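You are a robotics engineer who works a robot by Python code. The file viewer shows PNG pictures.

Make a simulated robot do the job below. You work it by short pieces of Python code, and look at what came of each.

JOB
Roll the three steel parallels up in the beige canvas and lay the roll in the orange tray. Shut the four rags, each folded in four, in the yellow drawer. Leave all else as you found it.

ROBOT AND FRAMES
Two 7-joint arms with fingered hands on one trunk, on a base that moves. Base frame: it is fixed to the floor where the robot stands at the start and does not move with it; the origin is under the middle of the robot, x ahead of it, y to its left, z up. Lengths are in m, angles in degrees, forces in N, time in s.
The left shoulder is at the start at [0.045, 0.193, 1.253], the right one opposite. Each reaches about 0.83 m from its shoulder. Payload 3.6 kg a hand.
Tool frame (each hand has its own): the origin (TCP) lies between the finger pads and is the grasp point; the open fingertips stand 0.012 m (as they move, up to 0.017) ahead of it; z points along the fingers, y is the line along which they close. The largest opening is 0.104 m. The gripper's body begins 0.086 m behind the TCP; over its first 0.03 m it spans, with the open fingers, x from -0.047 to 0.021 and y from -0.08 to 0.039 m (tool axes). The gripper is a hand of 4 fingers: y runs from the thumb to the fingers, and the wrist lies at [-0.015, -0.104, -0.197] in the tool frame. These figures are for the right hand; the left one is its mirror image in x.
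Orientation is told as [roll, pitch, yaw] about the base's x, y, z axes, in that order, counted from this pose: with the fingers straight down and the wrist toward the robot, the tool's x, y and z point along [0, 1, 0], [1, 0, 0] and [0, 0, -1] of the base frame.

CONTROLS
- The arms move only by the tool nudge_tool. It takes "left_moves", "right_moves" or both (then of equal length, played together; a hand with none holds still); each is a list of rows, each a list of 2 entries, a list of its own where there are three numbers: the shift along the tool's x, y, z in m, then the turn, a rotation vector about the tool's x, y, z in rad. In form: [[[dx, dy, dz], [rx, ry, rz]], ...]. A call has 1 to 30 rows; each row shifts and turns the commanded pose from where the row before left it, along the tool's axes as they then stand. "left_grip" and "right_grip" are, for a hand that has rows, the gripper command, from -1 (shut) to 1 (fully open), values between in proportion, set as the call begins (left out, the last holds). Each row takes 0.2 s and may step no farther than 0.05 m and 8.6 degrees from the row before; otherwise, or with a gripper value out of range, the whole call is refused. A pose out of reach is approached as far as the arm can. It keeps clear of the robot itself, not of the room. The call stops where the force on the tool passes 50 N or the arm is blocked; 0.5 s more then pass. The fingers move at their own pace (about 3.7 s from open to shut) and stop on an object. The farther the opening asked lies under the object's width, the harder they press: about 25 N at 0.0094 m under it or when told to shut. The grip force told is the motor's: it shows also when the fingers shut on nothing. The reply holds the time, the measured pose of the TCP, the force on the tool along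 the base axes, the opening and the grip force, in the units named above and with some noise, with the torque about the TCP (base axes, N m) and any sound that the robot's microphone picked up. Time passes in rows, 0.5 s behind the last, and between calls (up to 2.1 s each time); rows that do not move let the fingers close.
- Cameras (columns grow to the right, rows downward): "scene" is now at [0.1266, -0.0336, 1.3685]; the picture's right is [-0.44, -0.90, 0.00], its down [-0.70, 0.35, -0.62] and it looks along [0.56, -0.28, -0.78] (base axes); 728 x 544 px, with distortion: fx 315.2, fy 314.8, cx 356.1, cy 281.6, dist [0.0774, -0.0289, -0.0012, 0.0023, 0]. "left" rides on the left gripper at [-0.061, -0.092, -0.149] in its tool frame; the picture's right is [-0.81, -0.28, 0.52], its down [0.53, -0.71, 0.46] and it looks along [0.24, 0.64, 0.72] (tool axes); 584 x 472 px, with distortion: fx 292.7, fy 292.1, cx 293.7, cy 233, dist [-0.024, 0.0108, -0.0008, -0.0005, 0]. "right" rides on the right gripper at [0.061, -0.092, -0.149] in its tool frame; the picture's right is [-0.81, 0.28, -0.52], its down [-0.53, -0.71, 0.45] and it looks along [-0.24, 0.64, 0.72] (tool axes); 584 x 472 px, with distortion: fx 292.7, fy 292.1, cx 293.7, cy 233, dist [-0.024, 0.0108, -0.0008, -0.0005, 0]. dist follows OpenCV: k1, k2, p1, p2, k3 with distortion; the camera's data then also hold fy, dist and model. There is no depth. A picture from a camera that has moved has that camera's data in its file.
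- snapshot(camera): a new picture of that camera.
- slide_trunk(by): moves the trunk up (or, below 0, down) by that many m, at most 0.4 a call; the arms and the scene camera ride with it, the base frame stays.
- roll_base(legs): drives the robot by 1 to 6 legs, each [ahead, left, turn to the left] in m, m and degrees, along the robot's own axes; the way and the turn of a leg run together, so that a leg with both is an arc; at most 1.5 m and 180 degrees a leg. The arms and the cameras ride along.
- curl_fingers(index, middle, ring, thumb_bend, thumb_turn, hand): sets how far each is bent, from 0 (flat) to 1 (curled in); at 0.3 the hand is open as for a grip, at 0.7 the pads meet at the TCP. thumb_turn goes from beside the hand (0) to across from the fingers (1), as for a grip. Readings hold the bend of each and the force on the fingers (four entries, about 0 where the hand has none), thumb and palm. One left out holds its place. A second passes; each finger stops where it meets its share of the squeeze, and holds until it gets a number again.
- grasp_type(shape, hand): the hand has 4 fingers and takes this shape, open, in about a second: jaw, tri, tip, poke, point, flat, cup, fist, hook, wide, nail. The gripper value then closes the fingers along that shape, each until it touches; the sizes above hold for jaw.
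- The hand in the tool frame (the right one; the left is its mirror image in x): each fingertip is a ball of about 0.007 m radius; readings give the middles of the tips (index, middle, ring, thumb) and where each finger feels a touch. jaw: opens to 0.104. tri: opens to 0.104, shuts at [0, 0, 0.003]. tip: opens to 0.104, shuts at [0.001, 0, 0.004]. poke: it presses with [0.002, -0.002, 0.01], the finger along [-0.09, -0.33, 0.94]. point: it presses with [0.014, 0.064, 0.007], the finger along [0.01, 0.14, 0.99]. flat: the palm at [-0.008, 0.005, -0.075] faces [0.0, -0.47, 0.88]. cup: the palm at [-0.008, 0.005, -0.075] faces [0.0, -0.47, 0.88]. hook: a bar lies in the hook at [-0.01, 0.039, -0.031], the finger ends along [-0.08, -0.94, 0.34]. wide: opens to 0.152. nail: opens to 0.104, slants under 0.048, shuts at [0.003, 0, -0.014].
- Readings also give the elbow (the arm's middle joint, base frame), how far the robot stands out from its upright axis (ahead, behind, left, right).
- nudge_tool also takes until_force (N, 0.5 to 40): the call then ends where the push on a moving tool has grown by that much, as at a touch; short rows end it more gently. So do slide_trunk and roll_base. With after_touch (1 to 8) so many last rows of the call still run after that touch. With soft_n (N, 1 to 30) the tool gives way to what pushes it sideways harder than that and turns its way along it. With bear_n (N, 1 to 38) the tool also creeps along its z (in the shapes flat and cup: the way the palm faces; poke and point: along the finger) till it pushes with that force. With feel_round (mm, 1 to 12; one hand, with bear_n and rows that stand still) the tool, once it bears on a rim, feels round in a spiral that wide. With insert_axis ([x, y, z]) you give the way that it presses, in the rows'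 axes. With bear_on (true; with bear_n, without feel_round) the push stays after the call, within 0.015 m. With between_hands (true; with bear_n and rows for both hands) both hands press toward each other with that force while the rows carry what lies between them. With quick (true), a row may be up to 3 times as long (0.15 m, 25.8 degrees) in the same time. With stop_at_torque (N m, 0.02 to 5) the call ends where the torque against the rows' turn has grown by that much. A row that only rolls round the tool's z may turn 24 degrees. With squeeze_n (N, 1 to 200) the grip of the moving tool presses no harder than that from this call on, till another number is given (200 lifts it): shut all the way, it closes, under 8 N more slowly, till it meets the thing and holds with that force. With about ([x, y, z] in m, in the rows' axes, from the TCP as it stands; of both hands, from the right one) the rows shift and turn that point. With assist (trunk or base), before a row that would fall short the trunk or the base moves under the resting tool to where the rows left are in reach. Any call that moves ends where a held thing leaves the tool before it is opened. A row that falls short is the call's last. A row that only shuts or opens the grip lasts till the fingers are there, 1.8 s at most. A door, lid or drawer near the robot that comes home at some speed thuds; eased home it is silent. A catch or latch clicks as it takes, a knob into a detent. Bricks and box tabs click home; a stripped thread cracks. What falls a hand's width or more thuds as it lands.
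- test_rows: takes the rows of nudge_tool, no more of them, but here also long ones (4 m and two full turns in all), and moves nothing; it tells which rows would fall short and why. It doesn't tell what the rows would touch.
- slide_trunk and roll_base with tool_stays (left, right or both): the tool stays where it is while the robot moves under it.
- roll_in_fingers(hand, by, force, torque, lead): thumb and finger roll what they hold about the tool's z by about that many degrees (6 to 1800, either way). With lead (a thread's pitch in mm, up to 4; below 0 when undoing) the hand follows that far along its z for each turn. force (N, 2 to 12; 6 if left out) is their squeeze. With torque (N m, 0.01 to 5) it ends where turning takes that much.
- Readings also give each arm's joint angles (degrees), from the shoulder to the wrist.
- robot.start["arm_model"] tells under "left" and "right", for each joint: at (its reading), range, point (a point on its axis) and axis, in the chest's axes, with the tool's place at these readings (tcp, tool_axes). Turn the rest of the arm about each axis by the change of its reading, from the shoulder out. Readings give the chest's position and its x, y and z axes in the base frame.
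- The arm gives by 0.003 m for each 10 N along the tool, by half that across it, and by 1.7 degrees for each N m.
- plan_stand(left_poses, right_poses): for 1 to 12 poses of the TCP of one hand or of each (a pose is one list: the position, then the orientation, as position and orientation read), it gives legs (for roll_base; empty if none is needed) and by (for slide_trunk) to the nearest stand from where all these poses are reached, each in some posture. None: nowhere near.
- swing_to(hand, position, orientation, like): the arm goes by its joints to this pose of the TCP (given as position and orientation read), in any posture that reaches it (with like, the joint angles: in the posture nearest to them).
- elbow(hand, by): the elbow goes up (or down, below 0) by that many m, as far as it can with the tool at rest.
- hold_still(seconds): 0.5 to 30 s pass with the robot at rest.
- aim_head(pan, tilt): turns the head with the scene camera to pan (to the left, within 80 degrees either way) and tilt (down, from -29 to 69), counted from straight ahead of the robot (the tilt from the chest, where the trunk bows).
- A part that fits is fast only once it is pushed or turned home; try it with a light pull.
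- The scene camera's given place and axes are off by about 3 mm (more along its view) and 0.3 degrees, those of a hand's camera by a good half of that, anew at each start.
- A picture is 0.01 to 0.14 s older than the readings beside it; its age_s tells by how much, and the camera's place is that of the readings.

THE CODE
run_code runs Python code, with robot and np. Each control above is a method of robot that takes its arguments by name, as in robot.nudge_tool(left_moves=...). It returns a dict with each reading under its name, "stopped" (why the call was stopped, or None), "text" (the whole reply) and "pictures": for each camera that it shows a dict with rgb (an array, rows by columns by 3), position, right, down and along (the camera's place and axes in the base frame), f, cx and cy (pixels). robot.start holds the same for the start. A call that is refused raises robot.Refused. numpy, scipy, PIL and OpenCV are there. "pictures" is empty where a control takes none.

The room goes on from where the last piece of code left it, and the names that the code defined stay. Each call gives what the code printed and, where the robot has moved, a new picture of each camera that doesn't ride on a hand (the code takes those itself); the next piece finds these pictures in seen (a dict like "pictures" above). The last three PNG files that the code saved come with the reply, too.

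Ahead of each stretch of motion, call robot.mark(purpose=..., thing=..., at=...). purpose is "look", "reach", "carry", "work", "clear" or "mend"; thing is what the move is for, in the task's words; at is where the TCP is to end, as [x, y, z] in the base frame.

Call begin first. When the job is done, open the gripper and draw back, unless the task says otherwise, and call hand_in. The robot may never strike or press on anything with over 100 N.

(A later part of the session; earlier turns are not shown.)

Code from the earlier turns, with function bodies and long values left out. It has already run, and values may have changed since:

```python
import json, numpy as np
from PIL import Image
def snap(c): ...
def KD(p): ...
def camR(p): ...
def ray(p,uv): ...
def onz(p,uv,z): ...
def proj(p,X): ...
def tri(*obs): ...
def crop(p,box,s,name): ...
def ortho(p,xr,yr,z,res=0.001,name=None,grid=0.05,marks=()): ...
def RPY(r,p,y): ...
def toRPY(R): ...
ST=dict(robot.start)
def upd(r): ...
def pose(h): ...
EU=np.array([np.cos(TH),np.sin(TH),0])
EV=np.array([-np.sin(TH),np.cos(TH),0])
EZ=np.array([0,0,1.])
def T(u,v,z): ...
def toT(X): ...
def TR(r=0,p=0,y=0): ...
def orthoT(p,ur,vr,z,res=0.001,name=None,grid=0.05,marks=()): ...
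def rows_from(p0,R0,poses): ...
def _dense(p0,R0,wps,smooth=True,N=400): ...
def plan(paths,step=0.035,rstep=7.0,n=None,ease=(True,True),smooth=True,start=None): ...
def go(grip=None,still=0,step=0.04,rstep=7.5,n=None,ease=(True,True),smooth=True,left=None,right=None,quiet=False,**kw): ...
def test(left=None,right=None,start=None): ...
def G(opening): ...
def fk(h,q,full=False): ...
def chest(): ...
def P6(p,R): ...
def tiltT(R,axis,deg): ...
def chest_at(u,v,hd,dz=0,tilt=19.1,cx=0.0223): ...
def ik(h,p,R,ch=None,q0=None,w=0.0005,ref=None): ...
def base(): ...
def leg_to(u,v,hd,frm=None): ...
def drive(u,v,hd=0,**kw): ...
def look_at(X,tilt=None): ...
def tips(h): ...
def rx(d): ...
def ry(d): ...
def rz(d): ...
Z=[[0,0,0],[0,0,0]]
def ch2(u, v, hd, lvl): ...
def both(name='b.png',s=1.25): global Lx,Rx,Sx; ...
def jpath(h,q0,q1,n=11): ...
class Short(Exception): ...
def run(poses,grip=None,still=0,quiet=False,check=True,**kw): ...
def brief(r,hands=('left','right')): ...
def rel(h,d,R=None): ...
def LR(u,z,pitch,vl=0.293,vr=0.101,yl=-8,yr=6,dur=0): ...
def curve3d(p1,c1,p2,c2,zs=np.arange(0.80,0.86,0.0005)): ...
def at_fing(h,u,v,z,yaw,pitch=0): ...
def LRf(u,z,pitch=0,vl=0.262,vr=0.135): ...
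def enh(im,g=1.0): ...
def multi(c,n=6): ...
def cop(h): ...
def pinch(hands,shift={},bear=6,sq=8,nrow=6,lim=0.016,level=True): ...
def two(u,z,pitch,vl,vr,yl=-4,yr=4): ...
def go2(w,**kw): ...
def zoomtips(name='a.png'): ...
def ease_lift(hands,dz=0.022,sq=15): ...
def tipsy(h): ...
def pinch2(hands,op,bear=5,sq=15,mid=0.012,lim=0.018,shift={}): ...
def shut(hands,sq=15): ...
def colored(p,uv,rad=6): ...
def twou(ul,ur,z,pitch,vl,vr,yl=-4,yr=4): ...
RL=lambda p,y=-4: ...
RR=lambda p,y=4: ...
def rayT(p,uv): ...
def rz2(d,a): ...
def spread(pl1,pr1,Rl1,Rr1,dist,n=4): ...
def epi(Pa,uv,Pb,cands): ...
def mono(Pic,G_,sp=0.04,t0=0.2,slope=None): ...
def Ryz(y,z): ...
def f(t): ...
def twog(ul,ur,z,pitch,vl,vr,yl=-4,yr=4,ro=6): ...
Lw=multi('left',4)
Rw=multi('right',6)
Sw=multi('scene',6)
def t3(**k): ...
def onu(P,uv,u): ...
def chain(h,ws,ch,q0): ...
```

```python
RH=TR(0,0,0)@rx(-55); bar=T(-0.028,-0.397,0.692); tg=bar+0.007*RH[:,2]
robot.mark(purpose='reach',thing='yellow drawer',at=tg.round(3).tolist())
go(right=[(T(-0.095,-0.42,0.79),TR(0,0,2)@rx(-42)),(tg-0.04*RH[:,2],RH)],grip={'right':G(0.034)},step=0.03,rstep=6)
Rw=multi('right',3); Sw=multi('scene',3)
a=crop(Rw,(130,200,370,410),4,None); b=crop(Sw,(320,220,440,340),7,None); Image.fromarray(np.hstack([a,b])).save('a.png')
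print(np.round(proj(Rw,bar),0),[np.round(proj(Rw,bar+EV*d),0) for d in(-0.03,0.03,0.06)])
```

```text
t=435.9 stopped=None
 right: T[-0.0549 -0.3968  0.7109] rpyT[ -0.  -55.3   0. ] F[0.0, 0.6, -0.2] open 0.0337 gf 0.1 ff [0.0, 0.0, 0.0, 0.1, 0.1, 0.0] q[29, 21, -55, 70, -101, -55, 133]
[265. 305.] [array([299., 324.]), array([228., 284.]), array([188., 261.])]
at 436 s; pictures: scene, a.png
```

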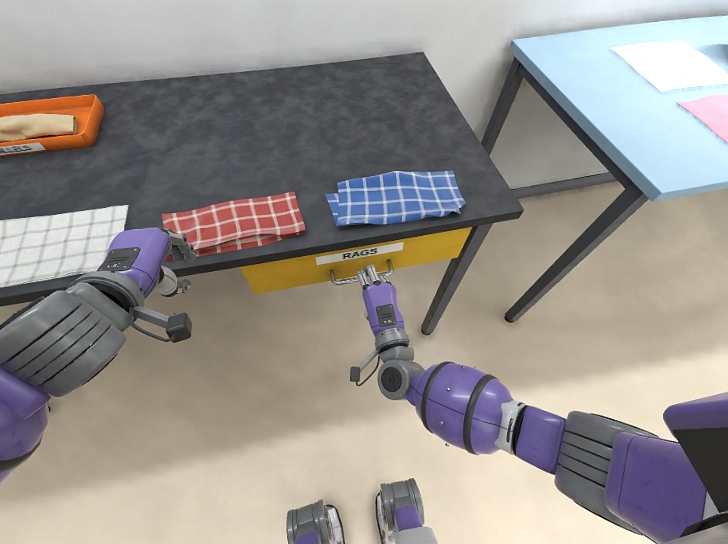

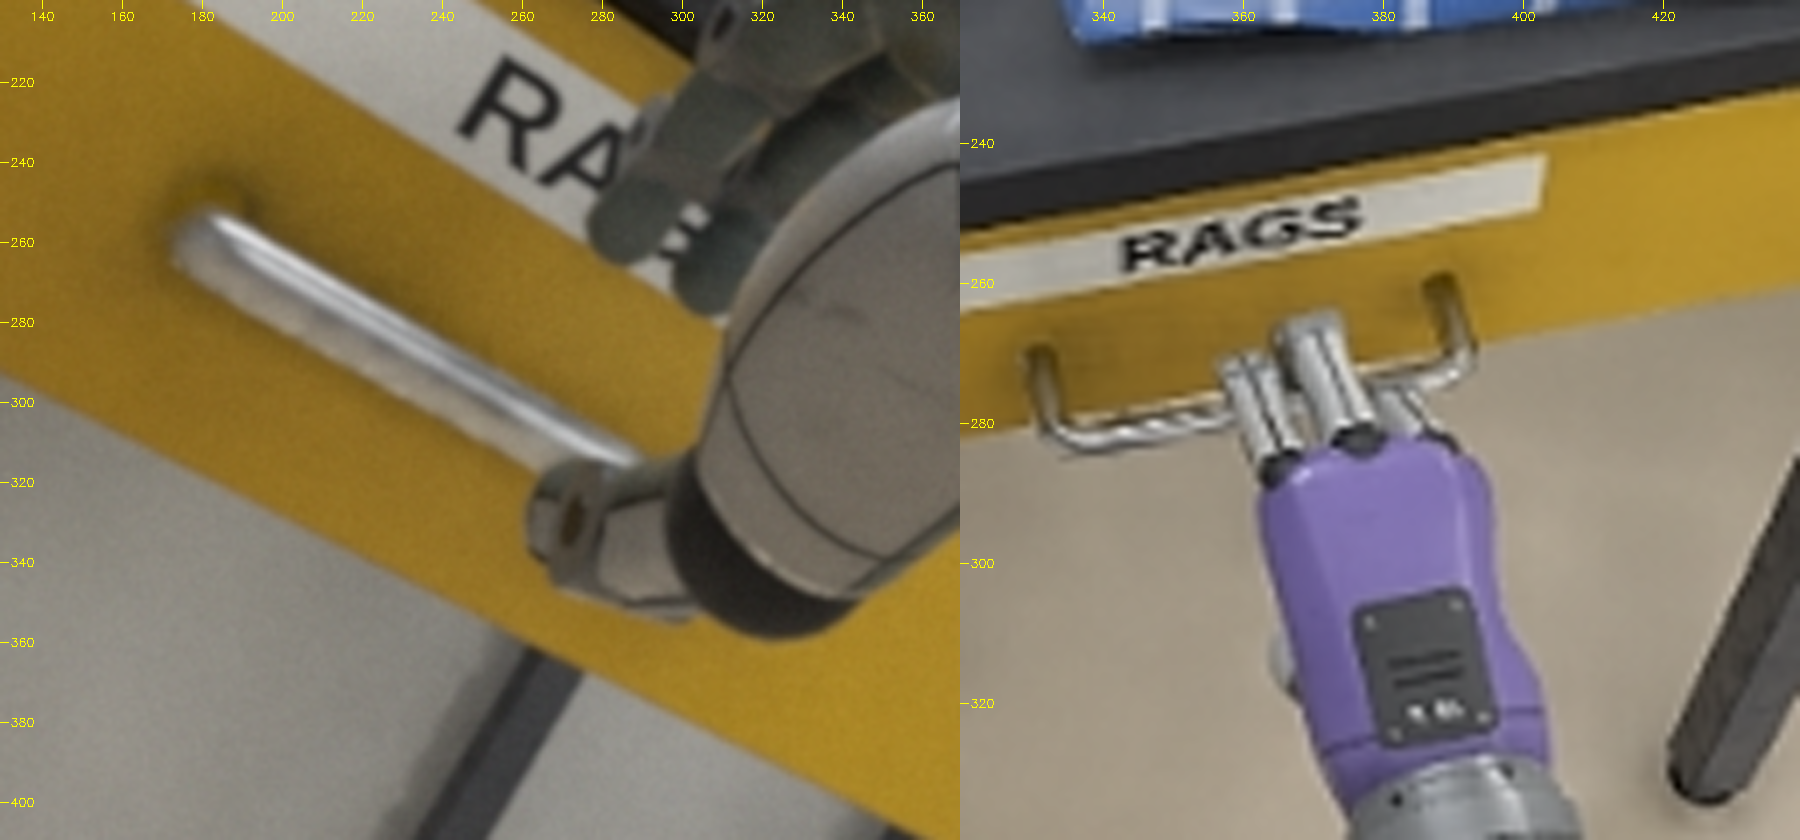

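```python
go(right=[(tg-0.001*EZ,RH)],step=0.015)
r=upd(robot.nudge_tool(right_moves=[Z],right_grip=-1,squeeze_n=22)); brief(r); print(tipsy('right'))
robot.mark(purpose='work',thing='yellow drawer',at=(tg-0.265*EU).round(3).tolist())
p,R=pose('right'); d=R.T@(-EU)
r=upd(robot.nudge_tool(right_moves=[[(d*s).tolist(),[0,0,0]] for s in(0.004,0.008,0.012,0.016,0.02)],soft_n=5)); brief(r); print(r['text'][:600]); print(tipsy('right'))
Rw=multi('right',2); Image.fromarray(Rw['rgb']).save('a.png')
```

```text
t=437.0 stopped=None
 right: T[-0.0225 -0.3967  0.6872] rpyT[  0.1 -54.8   0. ] F[-0.2, 0.6, 0.1] open 0.0337 gf 0.1 ff [0.0, 0.0, 0.0, 0.0, 0.0, 0.0] q[36, 16, -57, 56, -104, -55, 142]
t=439.3 stopped=None
 left: T[-0.0772 -0.0987  0.8996] rpyT[ -0.1 -21.9  -3.8] F[-0.1, 0.6, -0.3] open 0.0281 gf 0.1 ff [0.0, 0.1, 0.1, 0.1, 0.0, 0.1] q[36, 56, -39, 133, 0, -62, 62]
 right: T[-0.0206 -0.3971  0.6844] rpyT[  0.2 -54.5  -0.1] F[6.1, -0.1, -0.9] open 0.0043 gf 22.0 ff [9.2, 8.0, 0.0, 0.1, 16.7, 0.1] q[36, 15, -57, 55, -104, -55, 142]
[[0.0082, 0.0029], [0.0068, 0.0028], [-0.0058, 0.0009]]
t=440.7 stopped=None
 left: T[-0.0775 -0.0988  0.8995] rpyT[ -0.1 -21.9  -3.8] F[-0.1, 0.5, -0.5] open 0.0281 gf 0.1 ff [0.0, 0.1, 0.1, 0.0, 0.1, 0.0] q[36, 56, -39, 133, 0, -62, 62]
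 right: T[-0.0799 -0.398   0.6842] rpyT[  0.1 -54.4  -0.1] F[7.5, -0.3, -1.7] open 0.0021 gf 21.9 ff [8.9, 9.1, 0.1, 0.0, 17.0, 0.1] q[28, 20, -57, 65, -104, -58, 138]
clock: 440.7
left_position: [0.5605, -0.0826, 0.8995]
left_orientation: [-0.1, -21.9, -14.5]
left_force: [-0.1, 0.5, -0.5]
left_wrist_torque: [-0.09, -0.08, -0.04]
left_opening: 0.0281
left_grasp_force: 0.1
left_shape: tri
left_bend: [0.59, 0.59, 0.95, 0.59, 1.0]
left_finger forces: [0.0, 0.1, 0.1, 0.0, 0.1, 0.0]
left_fingertips: [[-0.0094, 0.0211, 0.0036], [0.0086, 0.0211, 0.004], [0.0252, -0.0072, -0.0545], [-0.0001, -0.0222, 0.0032]]
left_joint angles: [35.5, 55.5, -38.8, 132.6, -0.1, -62.2, 62.0]
left_elbow: [0.263, 0.231, 1.029]
right_position: [0.5023, -0.3761, 0.6842]
right_orientation:
[[0.0084, 0.0041], [0.0057, 0.0023], [-0.006, 0.0014]]
at 441 s; pictures: scene, a.png
```

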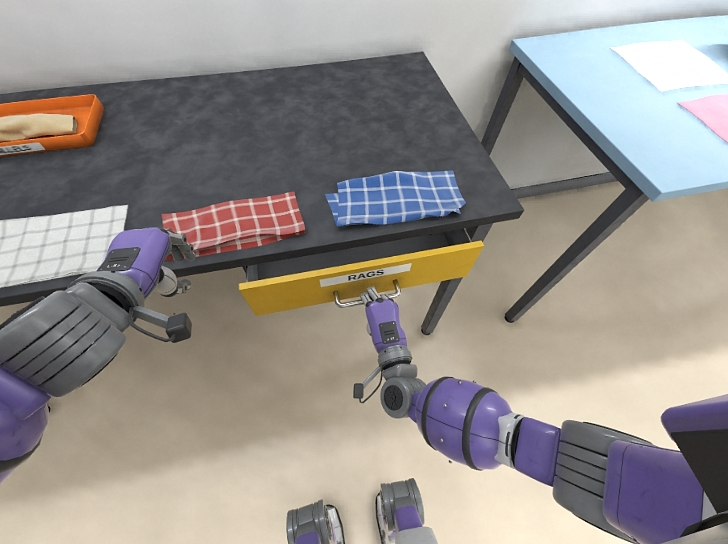

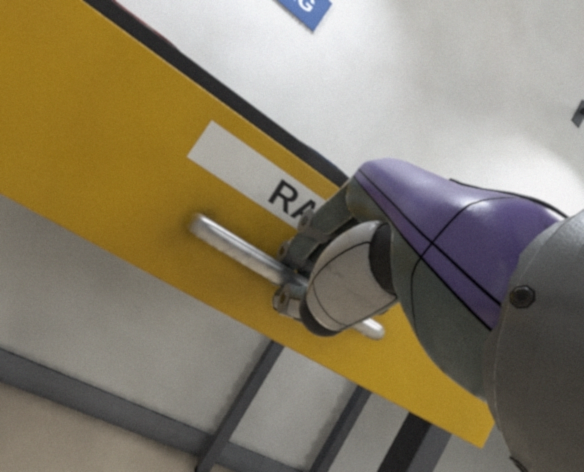

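```python
p,R=pose('right'); d=R.T@(-EU)
steps=[0.01,0.018,0.022,0.022,0.022,0.022,0.02,0.018,0.015,0.012,0.01,0.006,0.003]
rows=[[(d*s).tolist(),[0,0,0]] for s in steps]; print(sum(steps))
print('\n'.join(l for l in robot.test_rows(right_moves=rows)['text'].split('\n') if 'fingertips' not in l))
```

```text
0.19999999999999998
every row is in reach
at 441 s; pictures: scene
```

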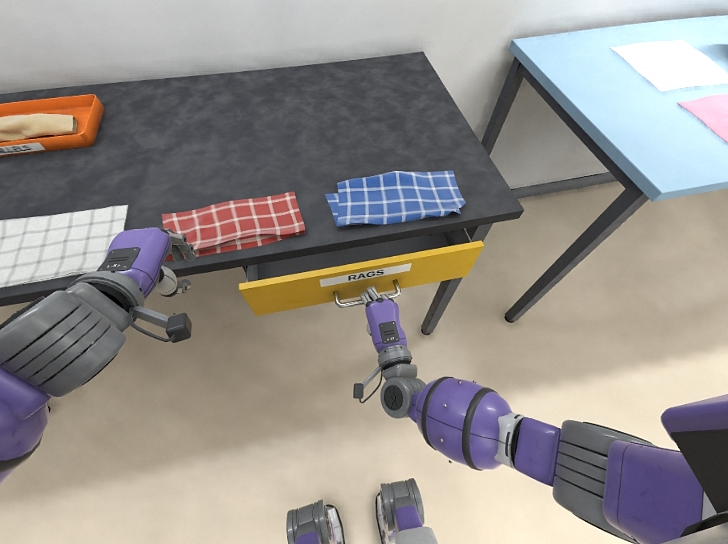

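```python
drive(-0.55,-0.16,0,tool_stays='right')
p,R=pose('right'); d=R.T@(-EU)
rows=[[(d*s).tolist(),[0,0,0]] for s in steps]
print('\n'.join(l for l in robot.test_rows(right_moves=rows)['text'].split('\n') if 'fingertips' not in l))
r=upd(robot.nudge_tool(right_moves=rows,soft_n=5)); brief(r); print([l for l in r['text'].split('\n') if 'sound' in l or 'heard' in l]); print(tipsy('right'))
both()
```

```text
t=443.7 stopped=None
 left: T[-0.0764  0.03    0.8994] rpyT[ -0.1 -21.9  -3.7] F[-0.1, 0.5, -0.5] open 0.0281 gf 0.1 ff [0.1, 0.1, 0.1, 0.0, 0.0, 0.1] q[36, 56, -39, 133, 0, -62, 62]
 right: T[-0.0794 -0.3965  0.6837] rpyT[  0.1 -54.5  -0.1] F[5.6, -6.4, -3.0] open 0.0027 gf 22.0 ff [9.3, 8.8, 0.0, 0.0, 18.6, 0.0] q[28, 34, -56, 66, -104, -58, 152]
base [-0.547 -0.16  -0.16 ] out [0.52, 0.26, 0.51, 0.42]
every row is in reach
t=446.7 stopped=None
 left: T[-0.0767  0.0296  0.8995] rpyT[ -0.1 -21.9  -3.7] F[0.0, 0.4, -0.4] open 0.0281 gf 0.1 ff [0.1, 0.0, 0.1, 0.0, 0.0, 0.0] q[36, 56, -39, 133, 0, -62, 62]
 right: T[-0.2766 -0.3973  0.6824] rpyT[  0.3 -54.4  -0.3] F[8.6, -1.4, -0.1] open 0.0032 gf 22.7 ff [10.3, 8.7, 0.0, 0.1, 16.4, 0.0] q[5, 40, -59, 78, -109, -78, 149]
[]
[[0.008, 0.0026], [0.0062, 0.0032], [-0.0043, -0.0001]]
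at 447 s; pictures: scene, b.png
```

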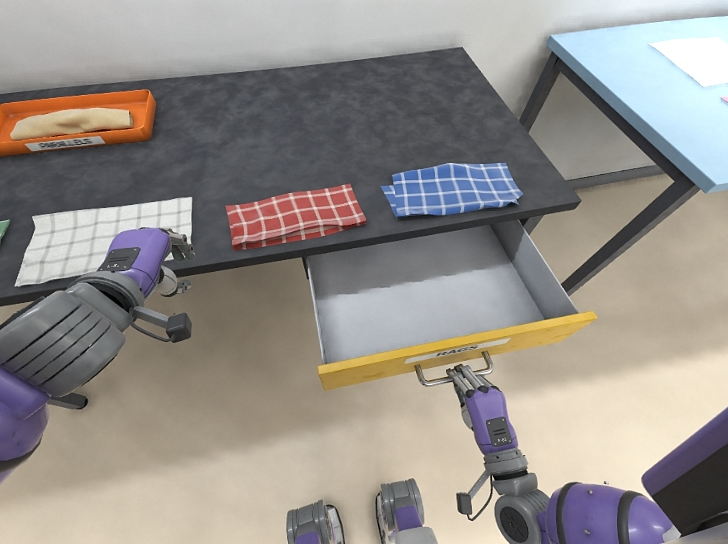

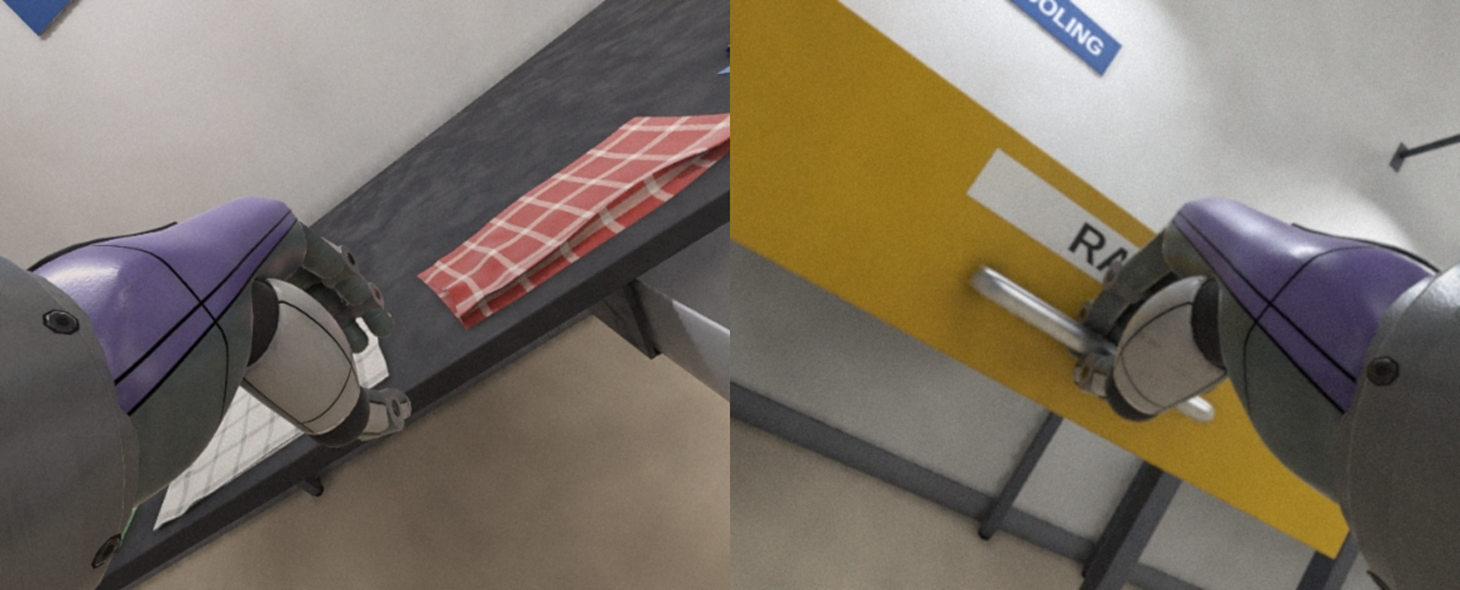

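```python
Sw=multi('scene',6)
crop(Sw,(280,200,610,410),4.4,'s.png')
```

```text
at 447 s; pictures: s.png
```

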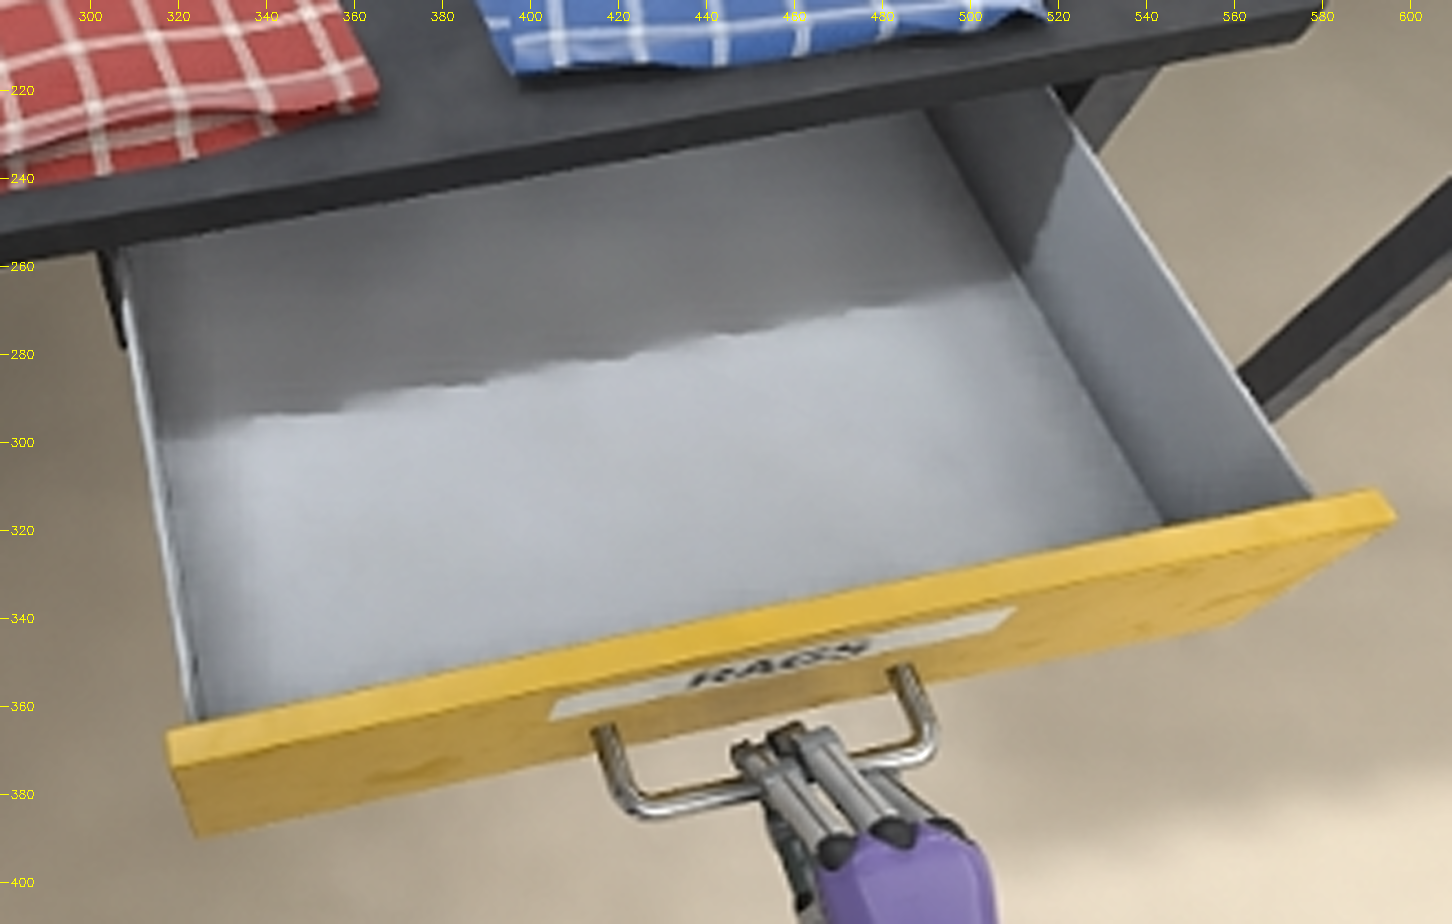

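```python
def onzT(P,uv,z):
    o,d=rayT(P,uv); return (o+d*(z-o[2])/d[2]).round(4)
def onv(P,uv,v):
    o,d=rayT(P,uv); return (o+d*(v-o[1])/d[1]).round(4)
print('front top outer L,R',onu(Sw,(318.5,373.5),-0.245),onu(Sw,(596.5,317),-0.245))
print('front bottom L,R',onu(Sw,(324,389.5),-0.245),onu(Sw,(560,341),-0.245))
zt=onu(Sw,(318.5,373.5),-0.245)[2]
print('front top inner',onzT(Sw,(317,366),zt),onzT(Sw,(592,310),zt))
for z in(0.745,0.755,0.765):
    print(z,'wall tops',onzT(Sw,(323.5,363),z),onzT(Sw,(309,275),z),onzT(Sw,(577,312),z),onzT(Sw,(525,230),z))
for v in(-0.635,-0.645,-0.65):
    print(v,'floor line',onv(Sw,(544,318.5),v),onv(Sw,(490,226),v))
print('knees',onzT(Sw,(400,482),0.45),onzT(Sw,(305,505),0.45), base())
```

```text
front top outer L,R [-0.245  -0.1382  0.7614] [-0.245  -0.6561  0.7669]
front bottom L,R [-0.245  -0.1371  0.6381] [-0.245  -0.6616  0.6378]
front top inner [-0.2316 -0.1375  0.7614] [-0.2288 -0.6614  0.7614]
0.745 wall tops [-0.2236 -0.1488  0.745 ] [-0.0297 -0.1476  0.745 ] [-0.2221 -0.6464  0.745 ] [-0.0117 -0.6476  0.745 ]
0.755 wall tops [-0.2267 -0.1492  0.755 ] [-0.0362 -0.148   0.755 ] [-0.2252 -0.6381  0.755 ] [-0.0185 -0.6393  0.755 ]
0.765 wall tops [-0.2298 -0.1497  0.765 ] [-0.0427 -0.1485  0.765 ] [-0.2283 -0.6298  0.765 ] [-0.0253 -0.6309  0.765 ]
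-0.635 floor line [-0.198  -0.635   0.6668] [ 0.0764 -0.635   0.6629]
-0.645 floor line [-0.1937 -0.645   0.6528] [ 0.0868 -0.645   0.6487]
-0.65 floor line [-0.1915 -0.65    0.6457] [ 0.0919 -0.65    0.6417]
knees [-0.4357 -0.2664  0.45  ] [-0.4329 -0.0497  0.45  ] (np.float64(-0.5469403900606714), np.float64(-0.16012872859134517), -0.16000000000000014)
at 447 s; pictures: none, as the robot has not moved
```

```python
robot.mark(purpose='clear',thing='yellow drawer',at=T(-0.12,-0.33,0.90).round(3).tolist())
p,R=pose('right')
r=upd(robot.nudge_tool(right_moves=[Z],right_grip=G(0.04))); brief(r,('right',))
p,R=pose('right')
wr=[(p-0.03*R[:,2]+0.003*R[:,1],R),(T(-0.285,-0.41,0.79),TR(0,0,10)@rx(-32)),(T(-0.17,-0.38,0.875),TR(0,0,35)@rx(-12)),(T(-0.02,-0.33,0.885),TR(0,0,65)@rx(-3))]
pl,Rl=pose('left')
wl=[(pl,Rl),(T(-0.08,0.03,0.895),TR(0,0,-20)@rx(-16)),(T(-0.075,0.03,0.89),TR(0,0,-42)@rx(-9)),(T(-0.07,0.03,0.885),TR(0,0,-65)@rx(-3))]
print(chain('right',wr,None,None))
go(left=wl,right=wr,grip={'left':G(0.04)},step=0.035,rstep=7)
robot.mark(purpose='reach',thing='red rag',at=T(0.09,-0.145,0.8125).round(3).tolist())
drive(-0.44,-0.145,0)
look_at(T(0.03,-0.2,0.80))
both()
S=multi('scene',6)
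orthoT(S,(-0.03,0.22),(-0.34,0.06),0.806,0.0004,'a.png')
```

```text
t=449.6 stopped=None
 right: T[-0.2738 -0.3975  0.6799] rpyT[  0.1 -54.5  -0.1] F[0.1, 0.6, 0.0] open 0.0405 gf 0.1 ff [0.1, 0.1, 0.0, 0.1, 0.0, 0.0] q[5, 40, -59, 77, -109, -77, 150]
[([1, 43, -59, 83, -109, -79, 147], 0.0, 0.0), ([-2, 76, -58, 125, -81, -60, 127], 0.0, 0.0), ([38, 86, -52, 133, 25, -22, 44], 0.0, 0.0), ([71, 49, -51, 91, 87, -60, -39], 0.0, 0.0)]
t=453.3 stopped=None
 left: T[-0.0698  0.0297  0.8849] rpyT[  0.3  -3.1 -65. ] F[0.1, 0.4, -0.4] open 0.0391 gf 0.0 ff [0.0, 0.1, 0.0, 0.1, 0.1, 0.1] q[70, 60, -58, 103, 90, -52, -36]
 right: T[-0.0267 -0.328   0.889 ] rpyT[ 0.1 -3.2 65.3] F[0.2, 0.5, -0.4] open 0.0409 gf 0.0 ff [0.0, 0.1, 0.0, 0.0, 0.0, 0.0] q[66, 47, -44, 93, 84, -65, -38]
t=455.0 stopped=None
 left: T[0.0358 0.0465 0.8855] rpyT[  0.   -3.1 -64.7] F[0.0, 0.4, -0.4] open 0.0391 gf 0.0 ff [0.0, 0.0, 0.0, 0.0, 0.0, 0.0] q[70, 60, -58, 103, 91, -53, -36]
 right: T[ 0.0798 -0.3124  0.8893] rpyT[ 0.  -3.2 65.2] F[0.0, 0.6, -0.3] open 0.0409 gf 0.0 ff [0.0, 0.1, 0.0, 0.1, 0.0, 0.0] q[66, 47, -44, 93, 83, -64, -38]
base [-0.441 -0.143  0.24 ] out [0.57, 0.26, 0.53, 0.49]
head [-10.3, 57.6]
at 456 s; pictures: scene, b.png, a.png
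```

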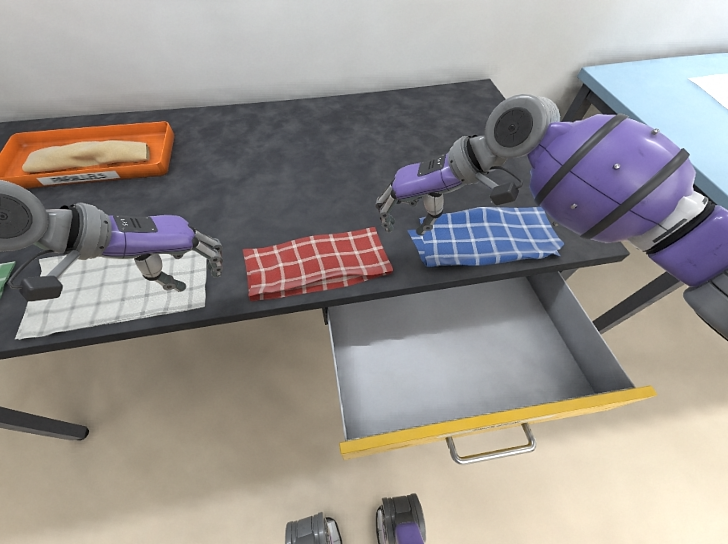

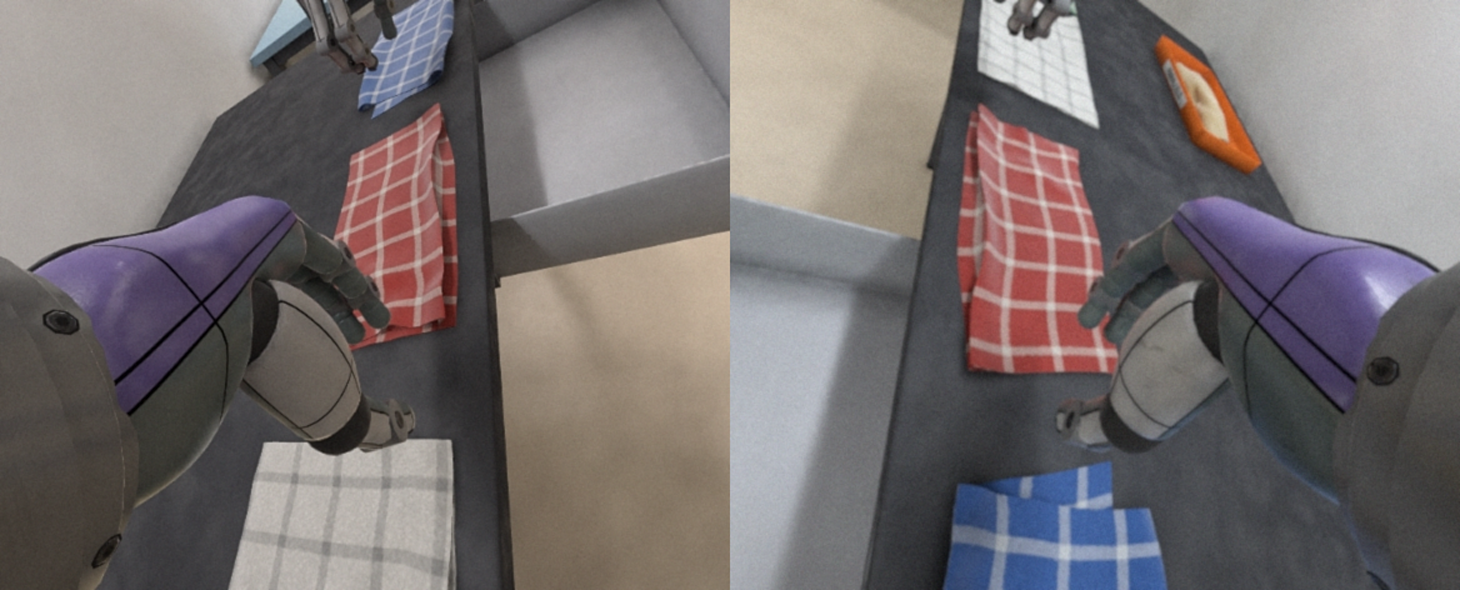

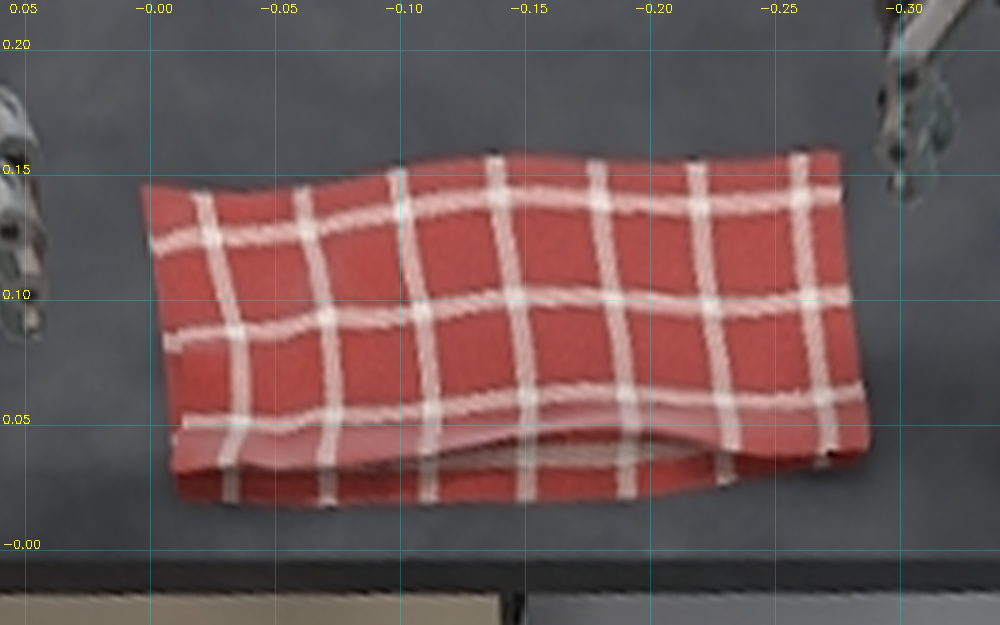

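```python
def cross(un,vn,uf,vf,z,sk=0,pl=-0.3,pr=-0.3,zl=None): return (T(un,vn,z if zl is None else zl),TR(0,0,-90+sk)@rx(pl)),(T(uf,vf,z),TR(0,0,90+sk)@rx(pr))
a=orthoT(multi('left',3),(-0.01,0.19),(-0.32,0.02),0.808,0.0005,None); b=orthoT(multi('right',3),(-0.01,0.19),(-0.32,0.02),0.808,0.0005,None)
Image.fromarray(np.hstack([np.array(a),np.array(b)])).save('s.png')
w=[cross(0.045,-0.11,0.13,-0.18,0.87,3,-1,-1),cross(0.048,-0.1495,0.128,-0.1425,0.835,5.5),cross(0.048,-0.1495,0.128,-0.1425,0.8125,5.5)]
test(left=[a for a,b in w],right=[b for a,b in w])
```

```text
every row is in reach
at 456 s; pictures: scene, s.png
```

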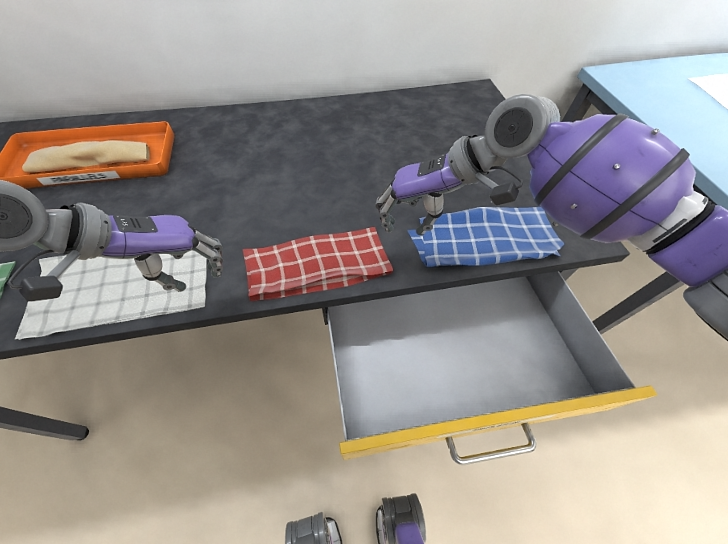

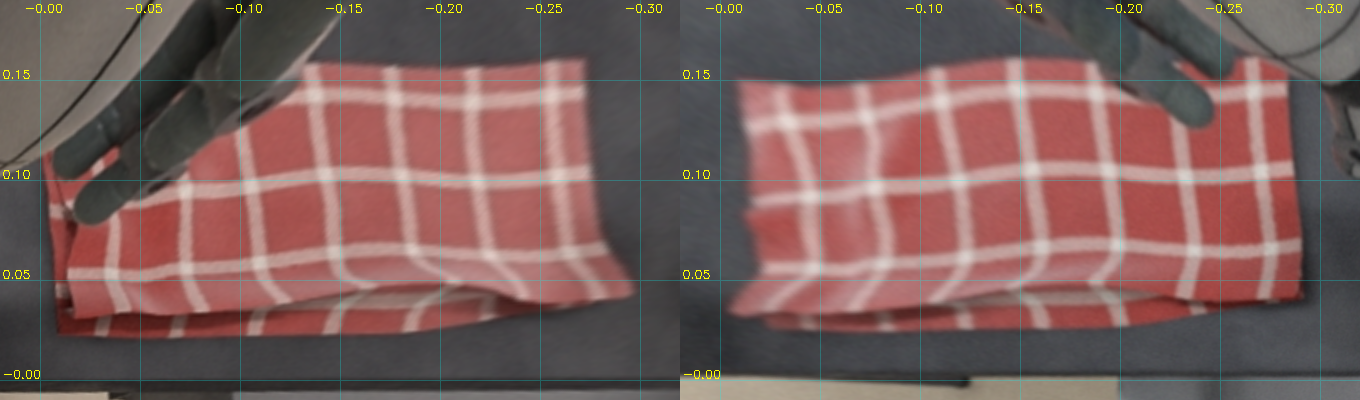

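```python
w=[cross(0.043,-0.11,0.13,-0.18,0.872,3,-1,-1),cross(0.048,-0.149,0.128,-0.1415,0.838,5.5)]
go2(w,step=0.03,rstep=6)
tq0={h:np.array(ST[h+'_wrist_torque']) for h in('left','right')}
go2([cross(0.048,-0.149,0.128,-0.1415,0.8135,5.5,zl=0.8145)],step=0.012)
both(); zoomtips()
```

```text
t=458.2 stopped=None
 left: T[ 0.0478 -0.1495  0.8381] rpyT[  0.   -0.3 -84.5] F[0.1, 0.4, -0.3] open 0.0391 gf 0.0 ff [0.0, 0.0, 0.1, 0.0, 0.0, 0.0] q[78, 27, -68, 86, 80, -59, -38]
 right: T[ 0.1278 -0.1413  0.8378] rpyT[ 0.1 -0.3 95.2] F[-0.2, 0.7, 0.0] open 0.0409 gf 0.0 ff [0.0, 0.1, 0.0, 0.0, 0.0, 0.1] q[82, 10, -54, 50, 83, -75, -71]
t=459.4 stopped=None
 left: T[ 0.0481 -0.1487  0.8148] rpyT[  0.   -0.4 -84.5] F[0.3, 0.6, 0.4] open 0.0392 gf 0.1 ff [0.0, 0.0, 0.1, 0.0, 0.0, 0.0] q[76, 26, -69, 83, 80, -58, -41]
 right: T[ 0.128  -0.1411  0.8137] rpyT[ 0.1 -0.4 95.7] F[0.1, 0.5, 0.3] open 0.041 gf 0.2 ff [0.1, 0.0, 0.0, 0.0, 0.0, 0.1] q[81, 8, -54, 44, 83, -73, -76]
at 459 s; pictures: scene, b.png, a.png
```

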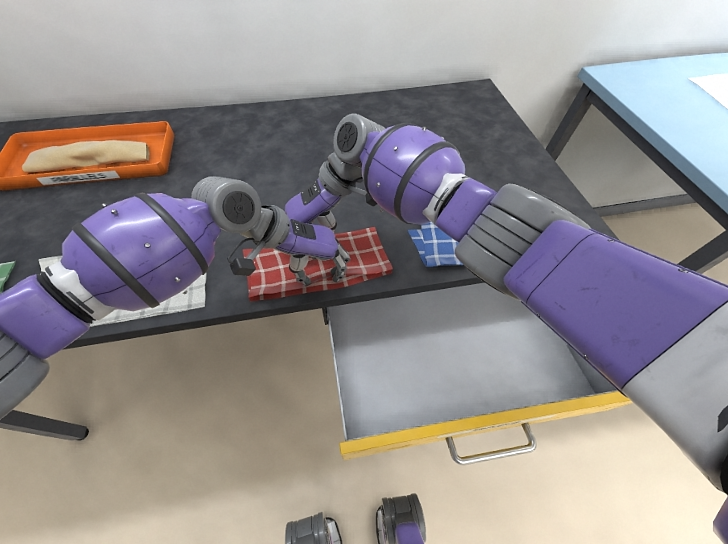

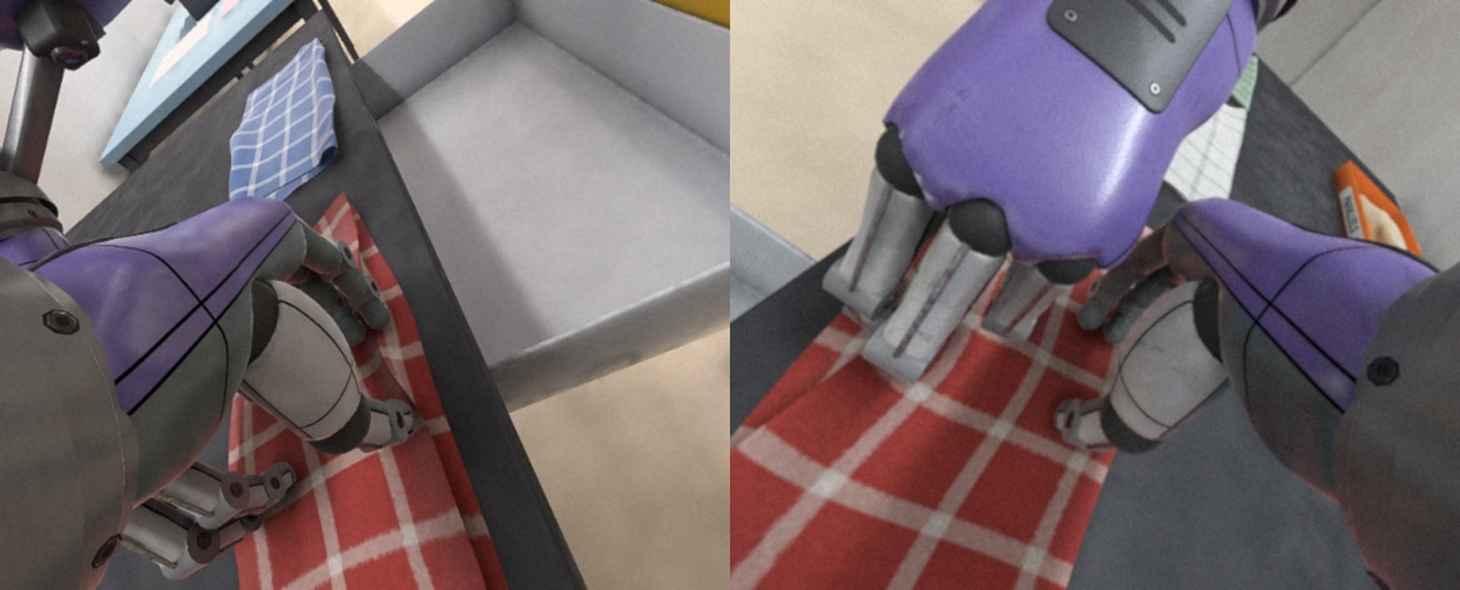

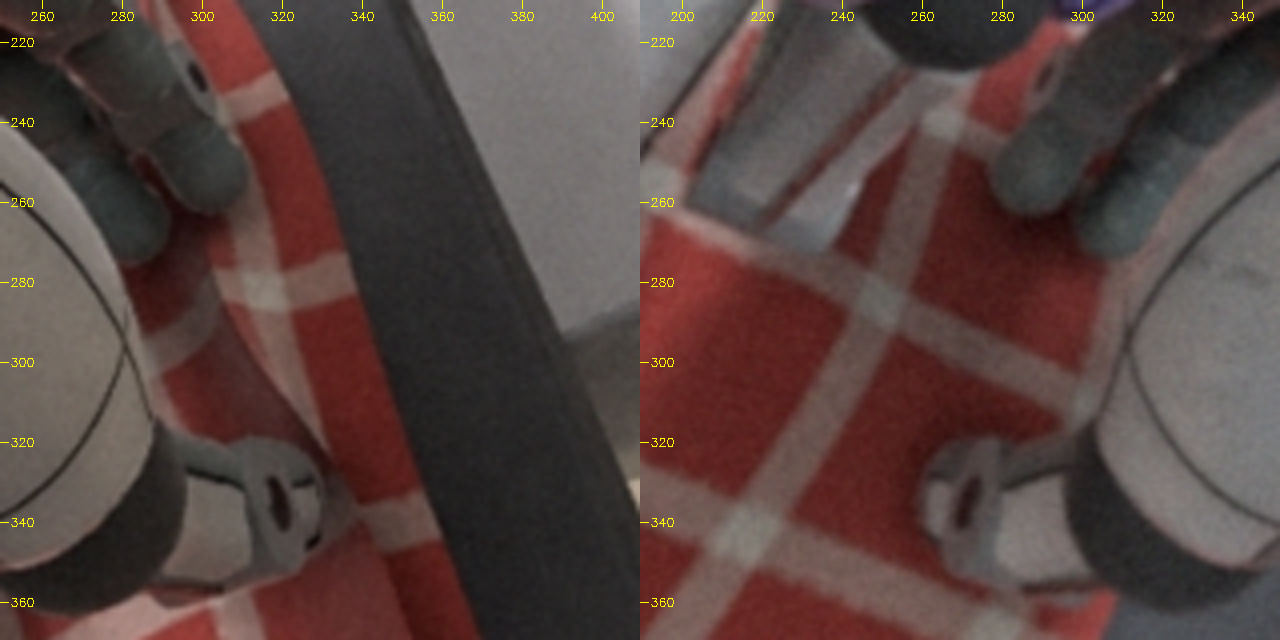

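```python
pinch2(['left','right'],0.04,bear=5,mid=0.012)
both(); zoomtips()
```

```text
cop {'left': (-0.0163, 0.0011, -5.0), 'right': (-0.0188, 0.0034, -6.8)} [array([ 0.0481, -0.1489,  0.8128]), array([ 0.1282, -0.1408,  0.8136])]
cop {'left': (-0.0129, 0.0049, -6.0), 'right': (0.0222, -0.0026, -3.9)}
stage1 left [ 0.0484 -0.1496  0.8127] [0.6, -0.3, 5.3] 0.0091 0.2 [[0.0078, 0.0044], [0.0116, 0.0024], [-0.011, 0.0022]]
stage1 right [ 0.1282 -0.1406  0.8132] [-0.1, 1.1, 5.8] 0.0053 0.4 [[0.008, 0.0044], [0.0074, 0.0029], [-0.0103, 0.0034]]
at 464 s; pictures: scene, b.png, a.png
```

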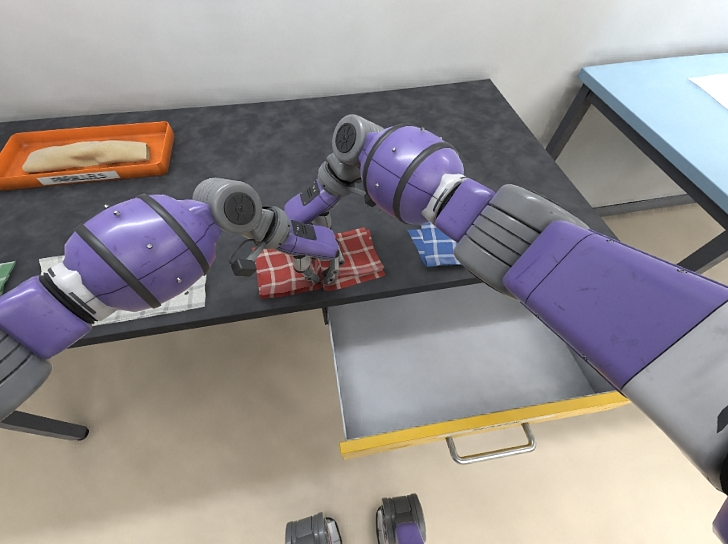

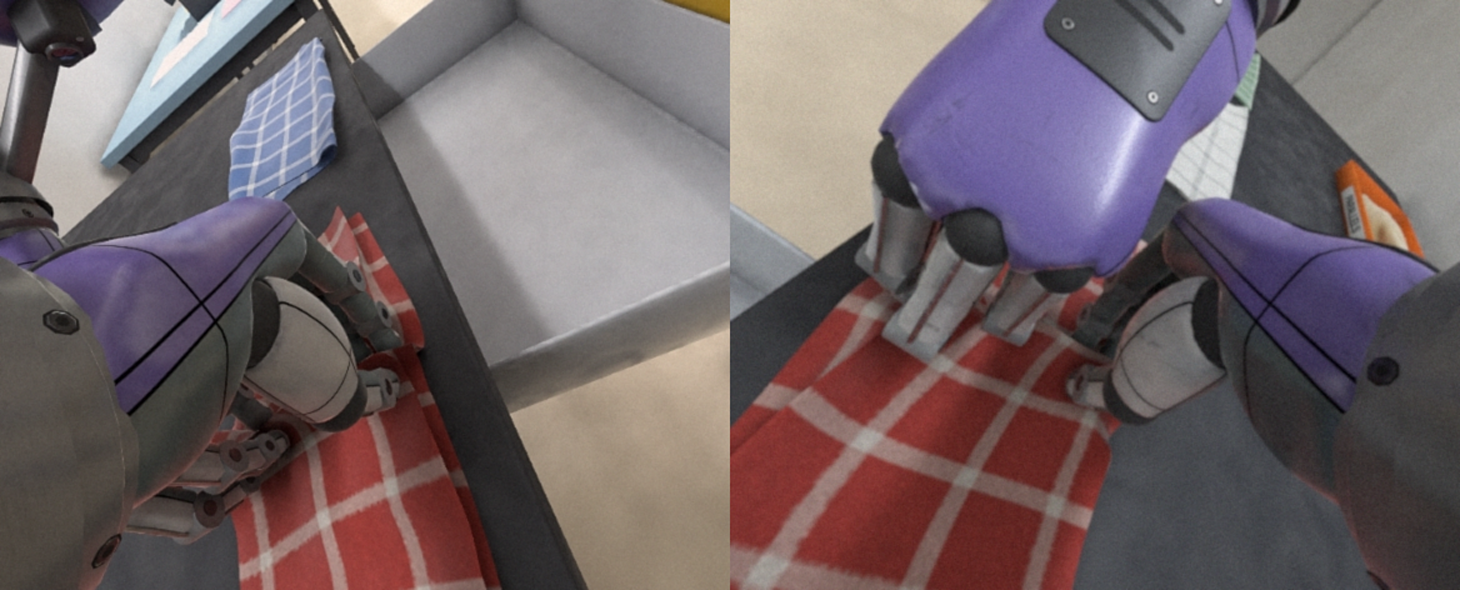

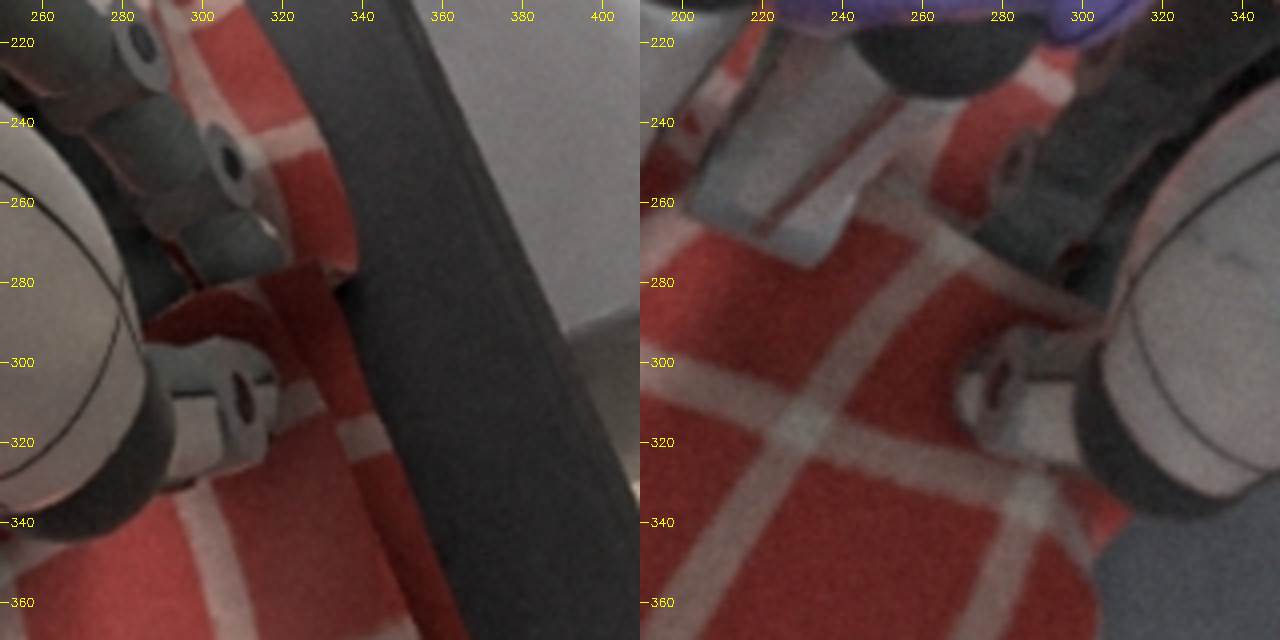

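```python
shut(['left','right'])
robot.mark(purpose='work',thing='red rag',at=T(0.088,-0.145,0.975).round(3).tolist())
go2([cross(0.048,-0.149,0.128,-0.1415,0.865,5.5)],step=0.014)
both(); S=multi('scene',3); crop(S,(230,190,420,320),7,'s.png')
```

```text
shut left [ 0.0483 -0.1487  0.8129] [0.5, 0.5, 3.5] 0.0062 15.1 [[0.0077, 0.0036], [0.0082, 0.0033], [-0.0097, 0.0024]] None
shut right [ 0.1279 -0.1413  0.8135] [-0.5, 0.9, 2.2] 0.0043 15.1 [[0.0071, 0.0039], [0.0055, 0.0029], [-0.0093, 0.0029]] None
t=466.9 stopped=None
 left: T[ 0.0481 -0.1484  0.8639] rpyT[  0.   -0.4 -84.5] F[0.4, 0.4, -0.7] open 0.0022 gf 15.0 ff [0.1, 0.1, 0.0, 0.0, 0.1, 0.0] q[79, 28, -67, 89, 80, -62, -36]
 right: T[ 0.1285 -0.142   0.8638] rpyT[-0.2 -0.2 95.8] F[-0.6, 0.7, -0.4] open 0.0007 gf 15.3 ff [0.0, 0.0, 0.0, 0.1, 0.0, 0.1] q[83, 12, -53, 54, 82, -77, -68]
at 467 s; pictures: scene, b.png, s.png
```

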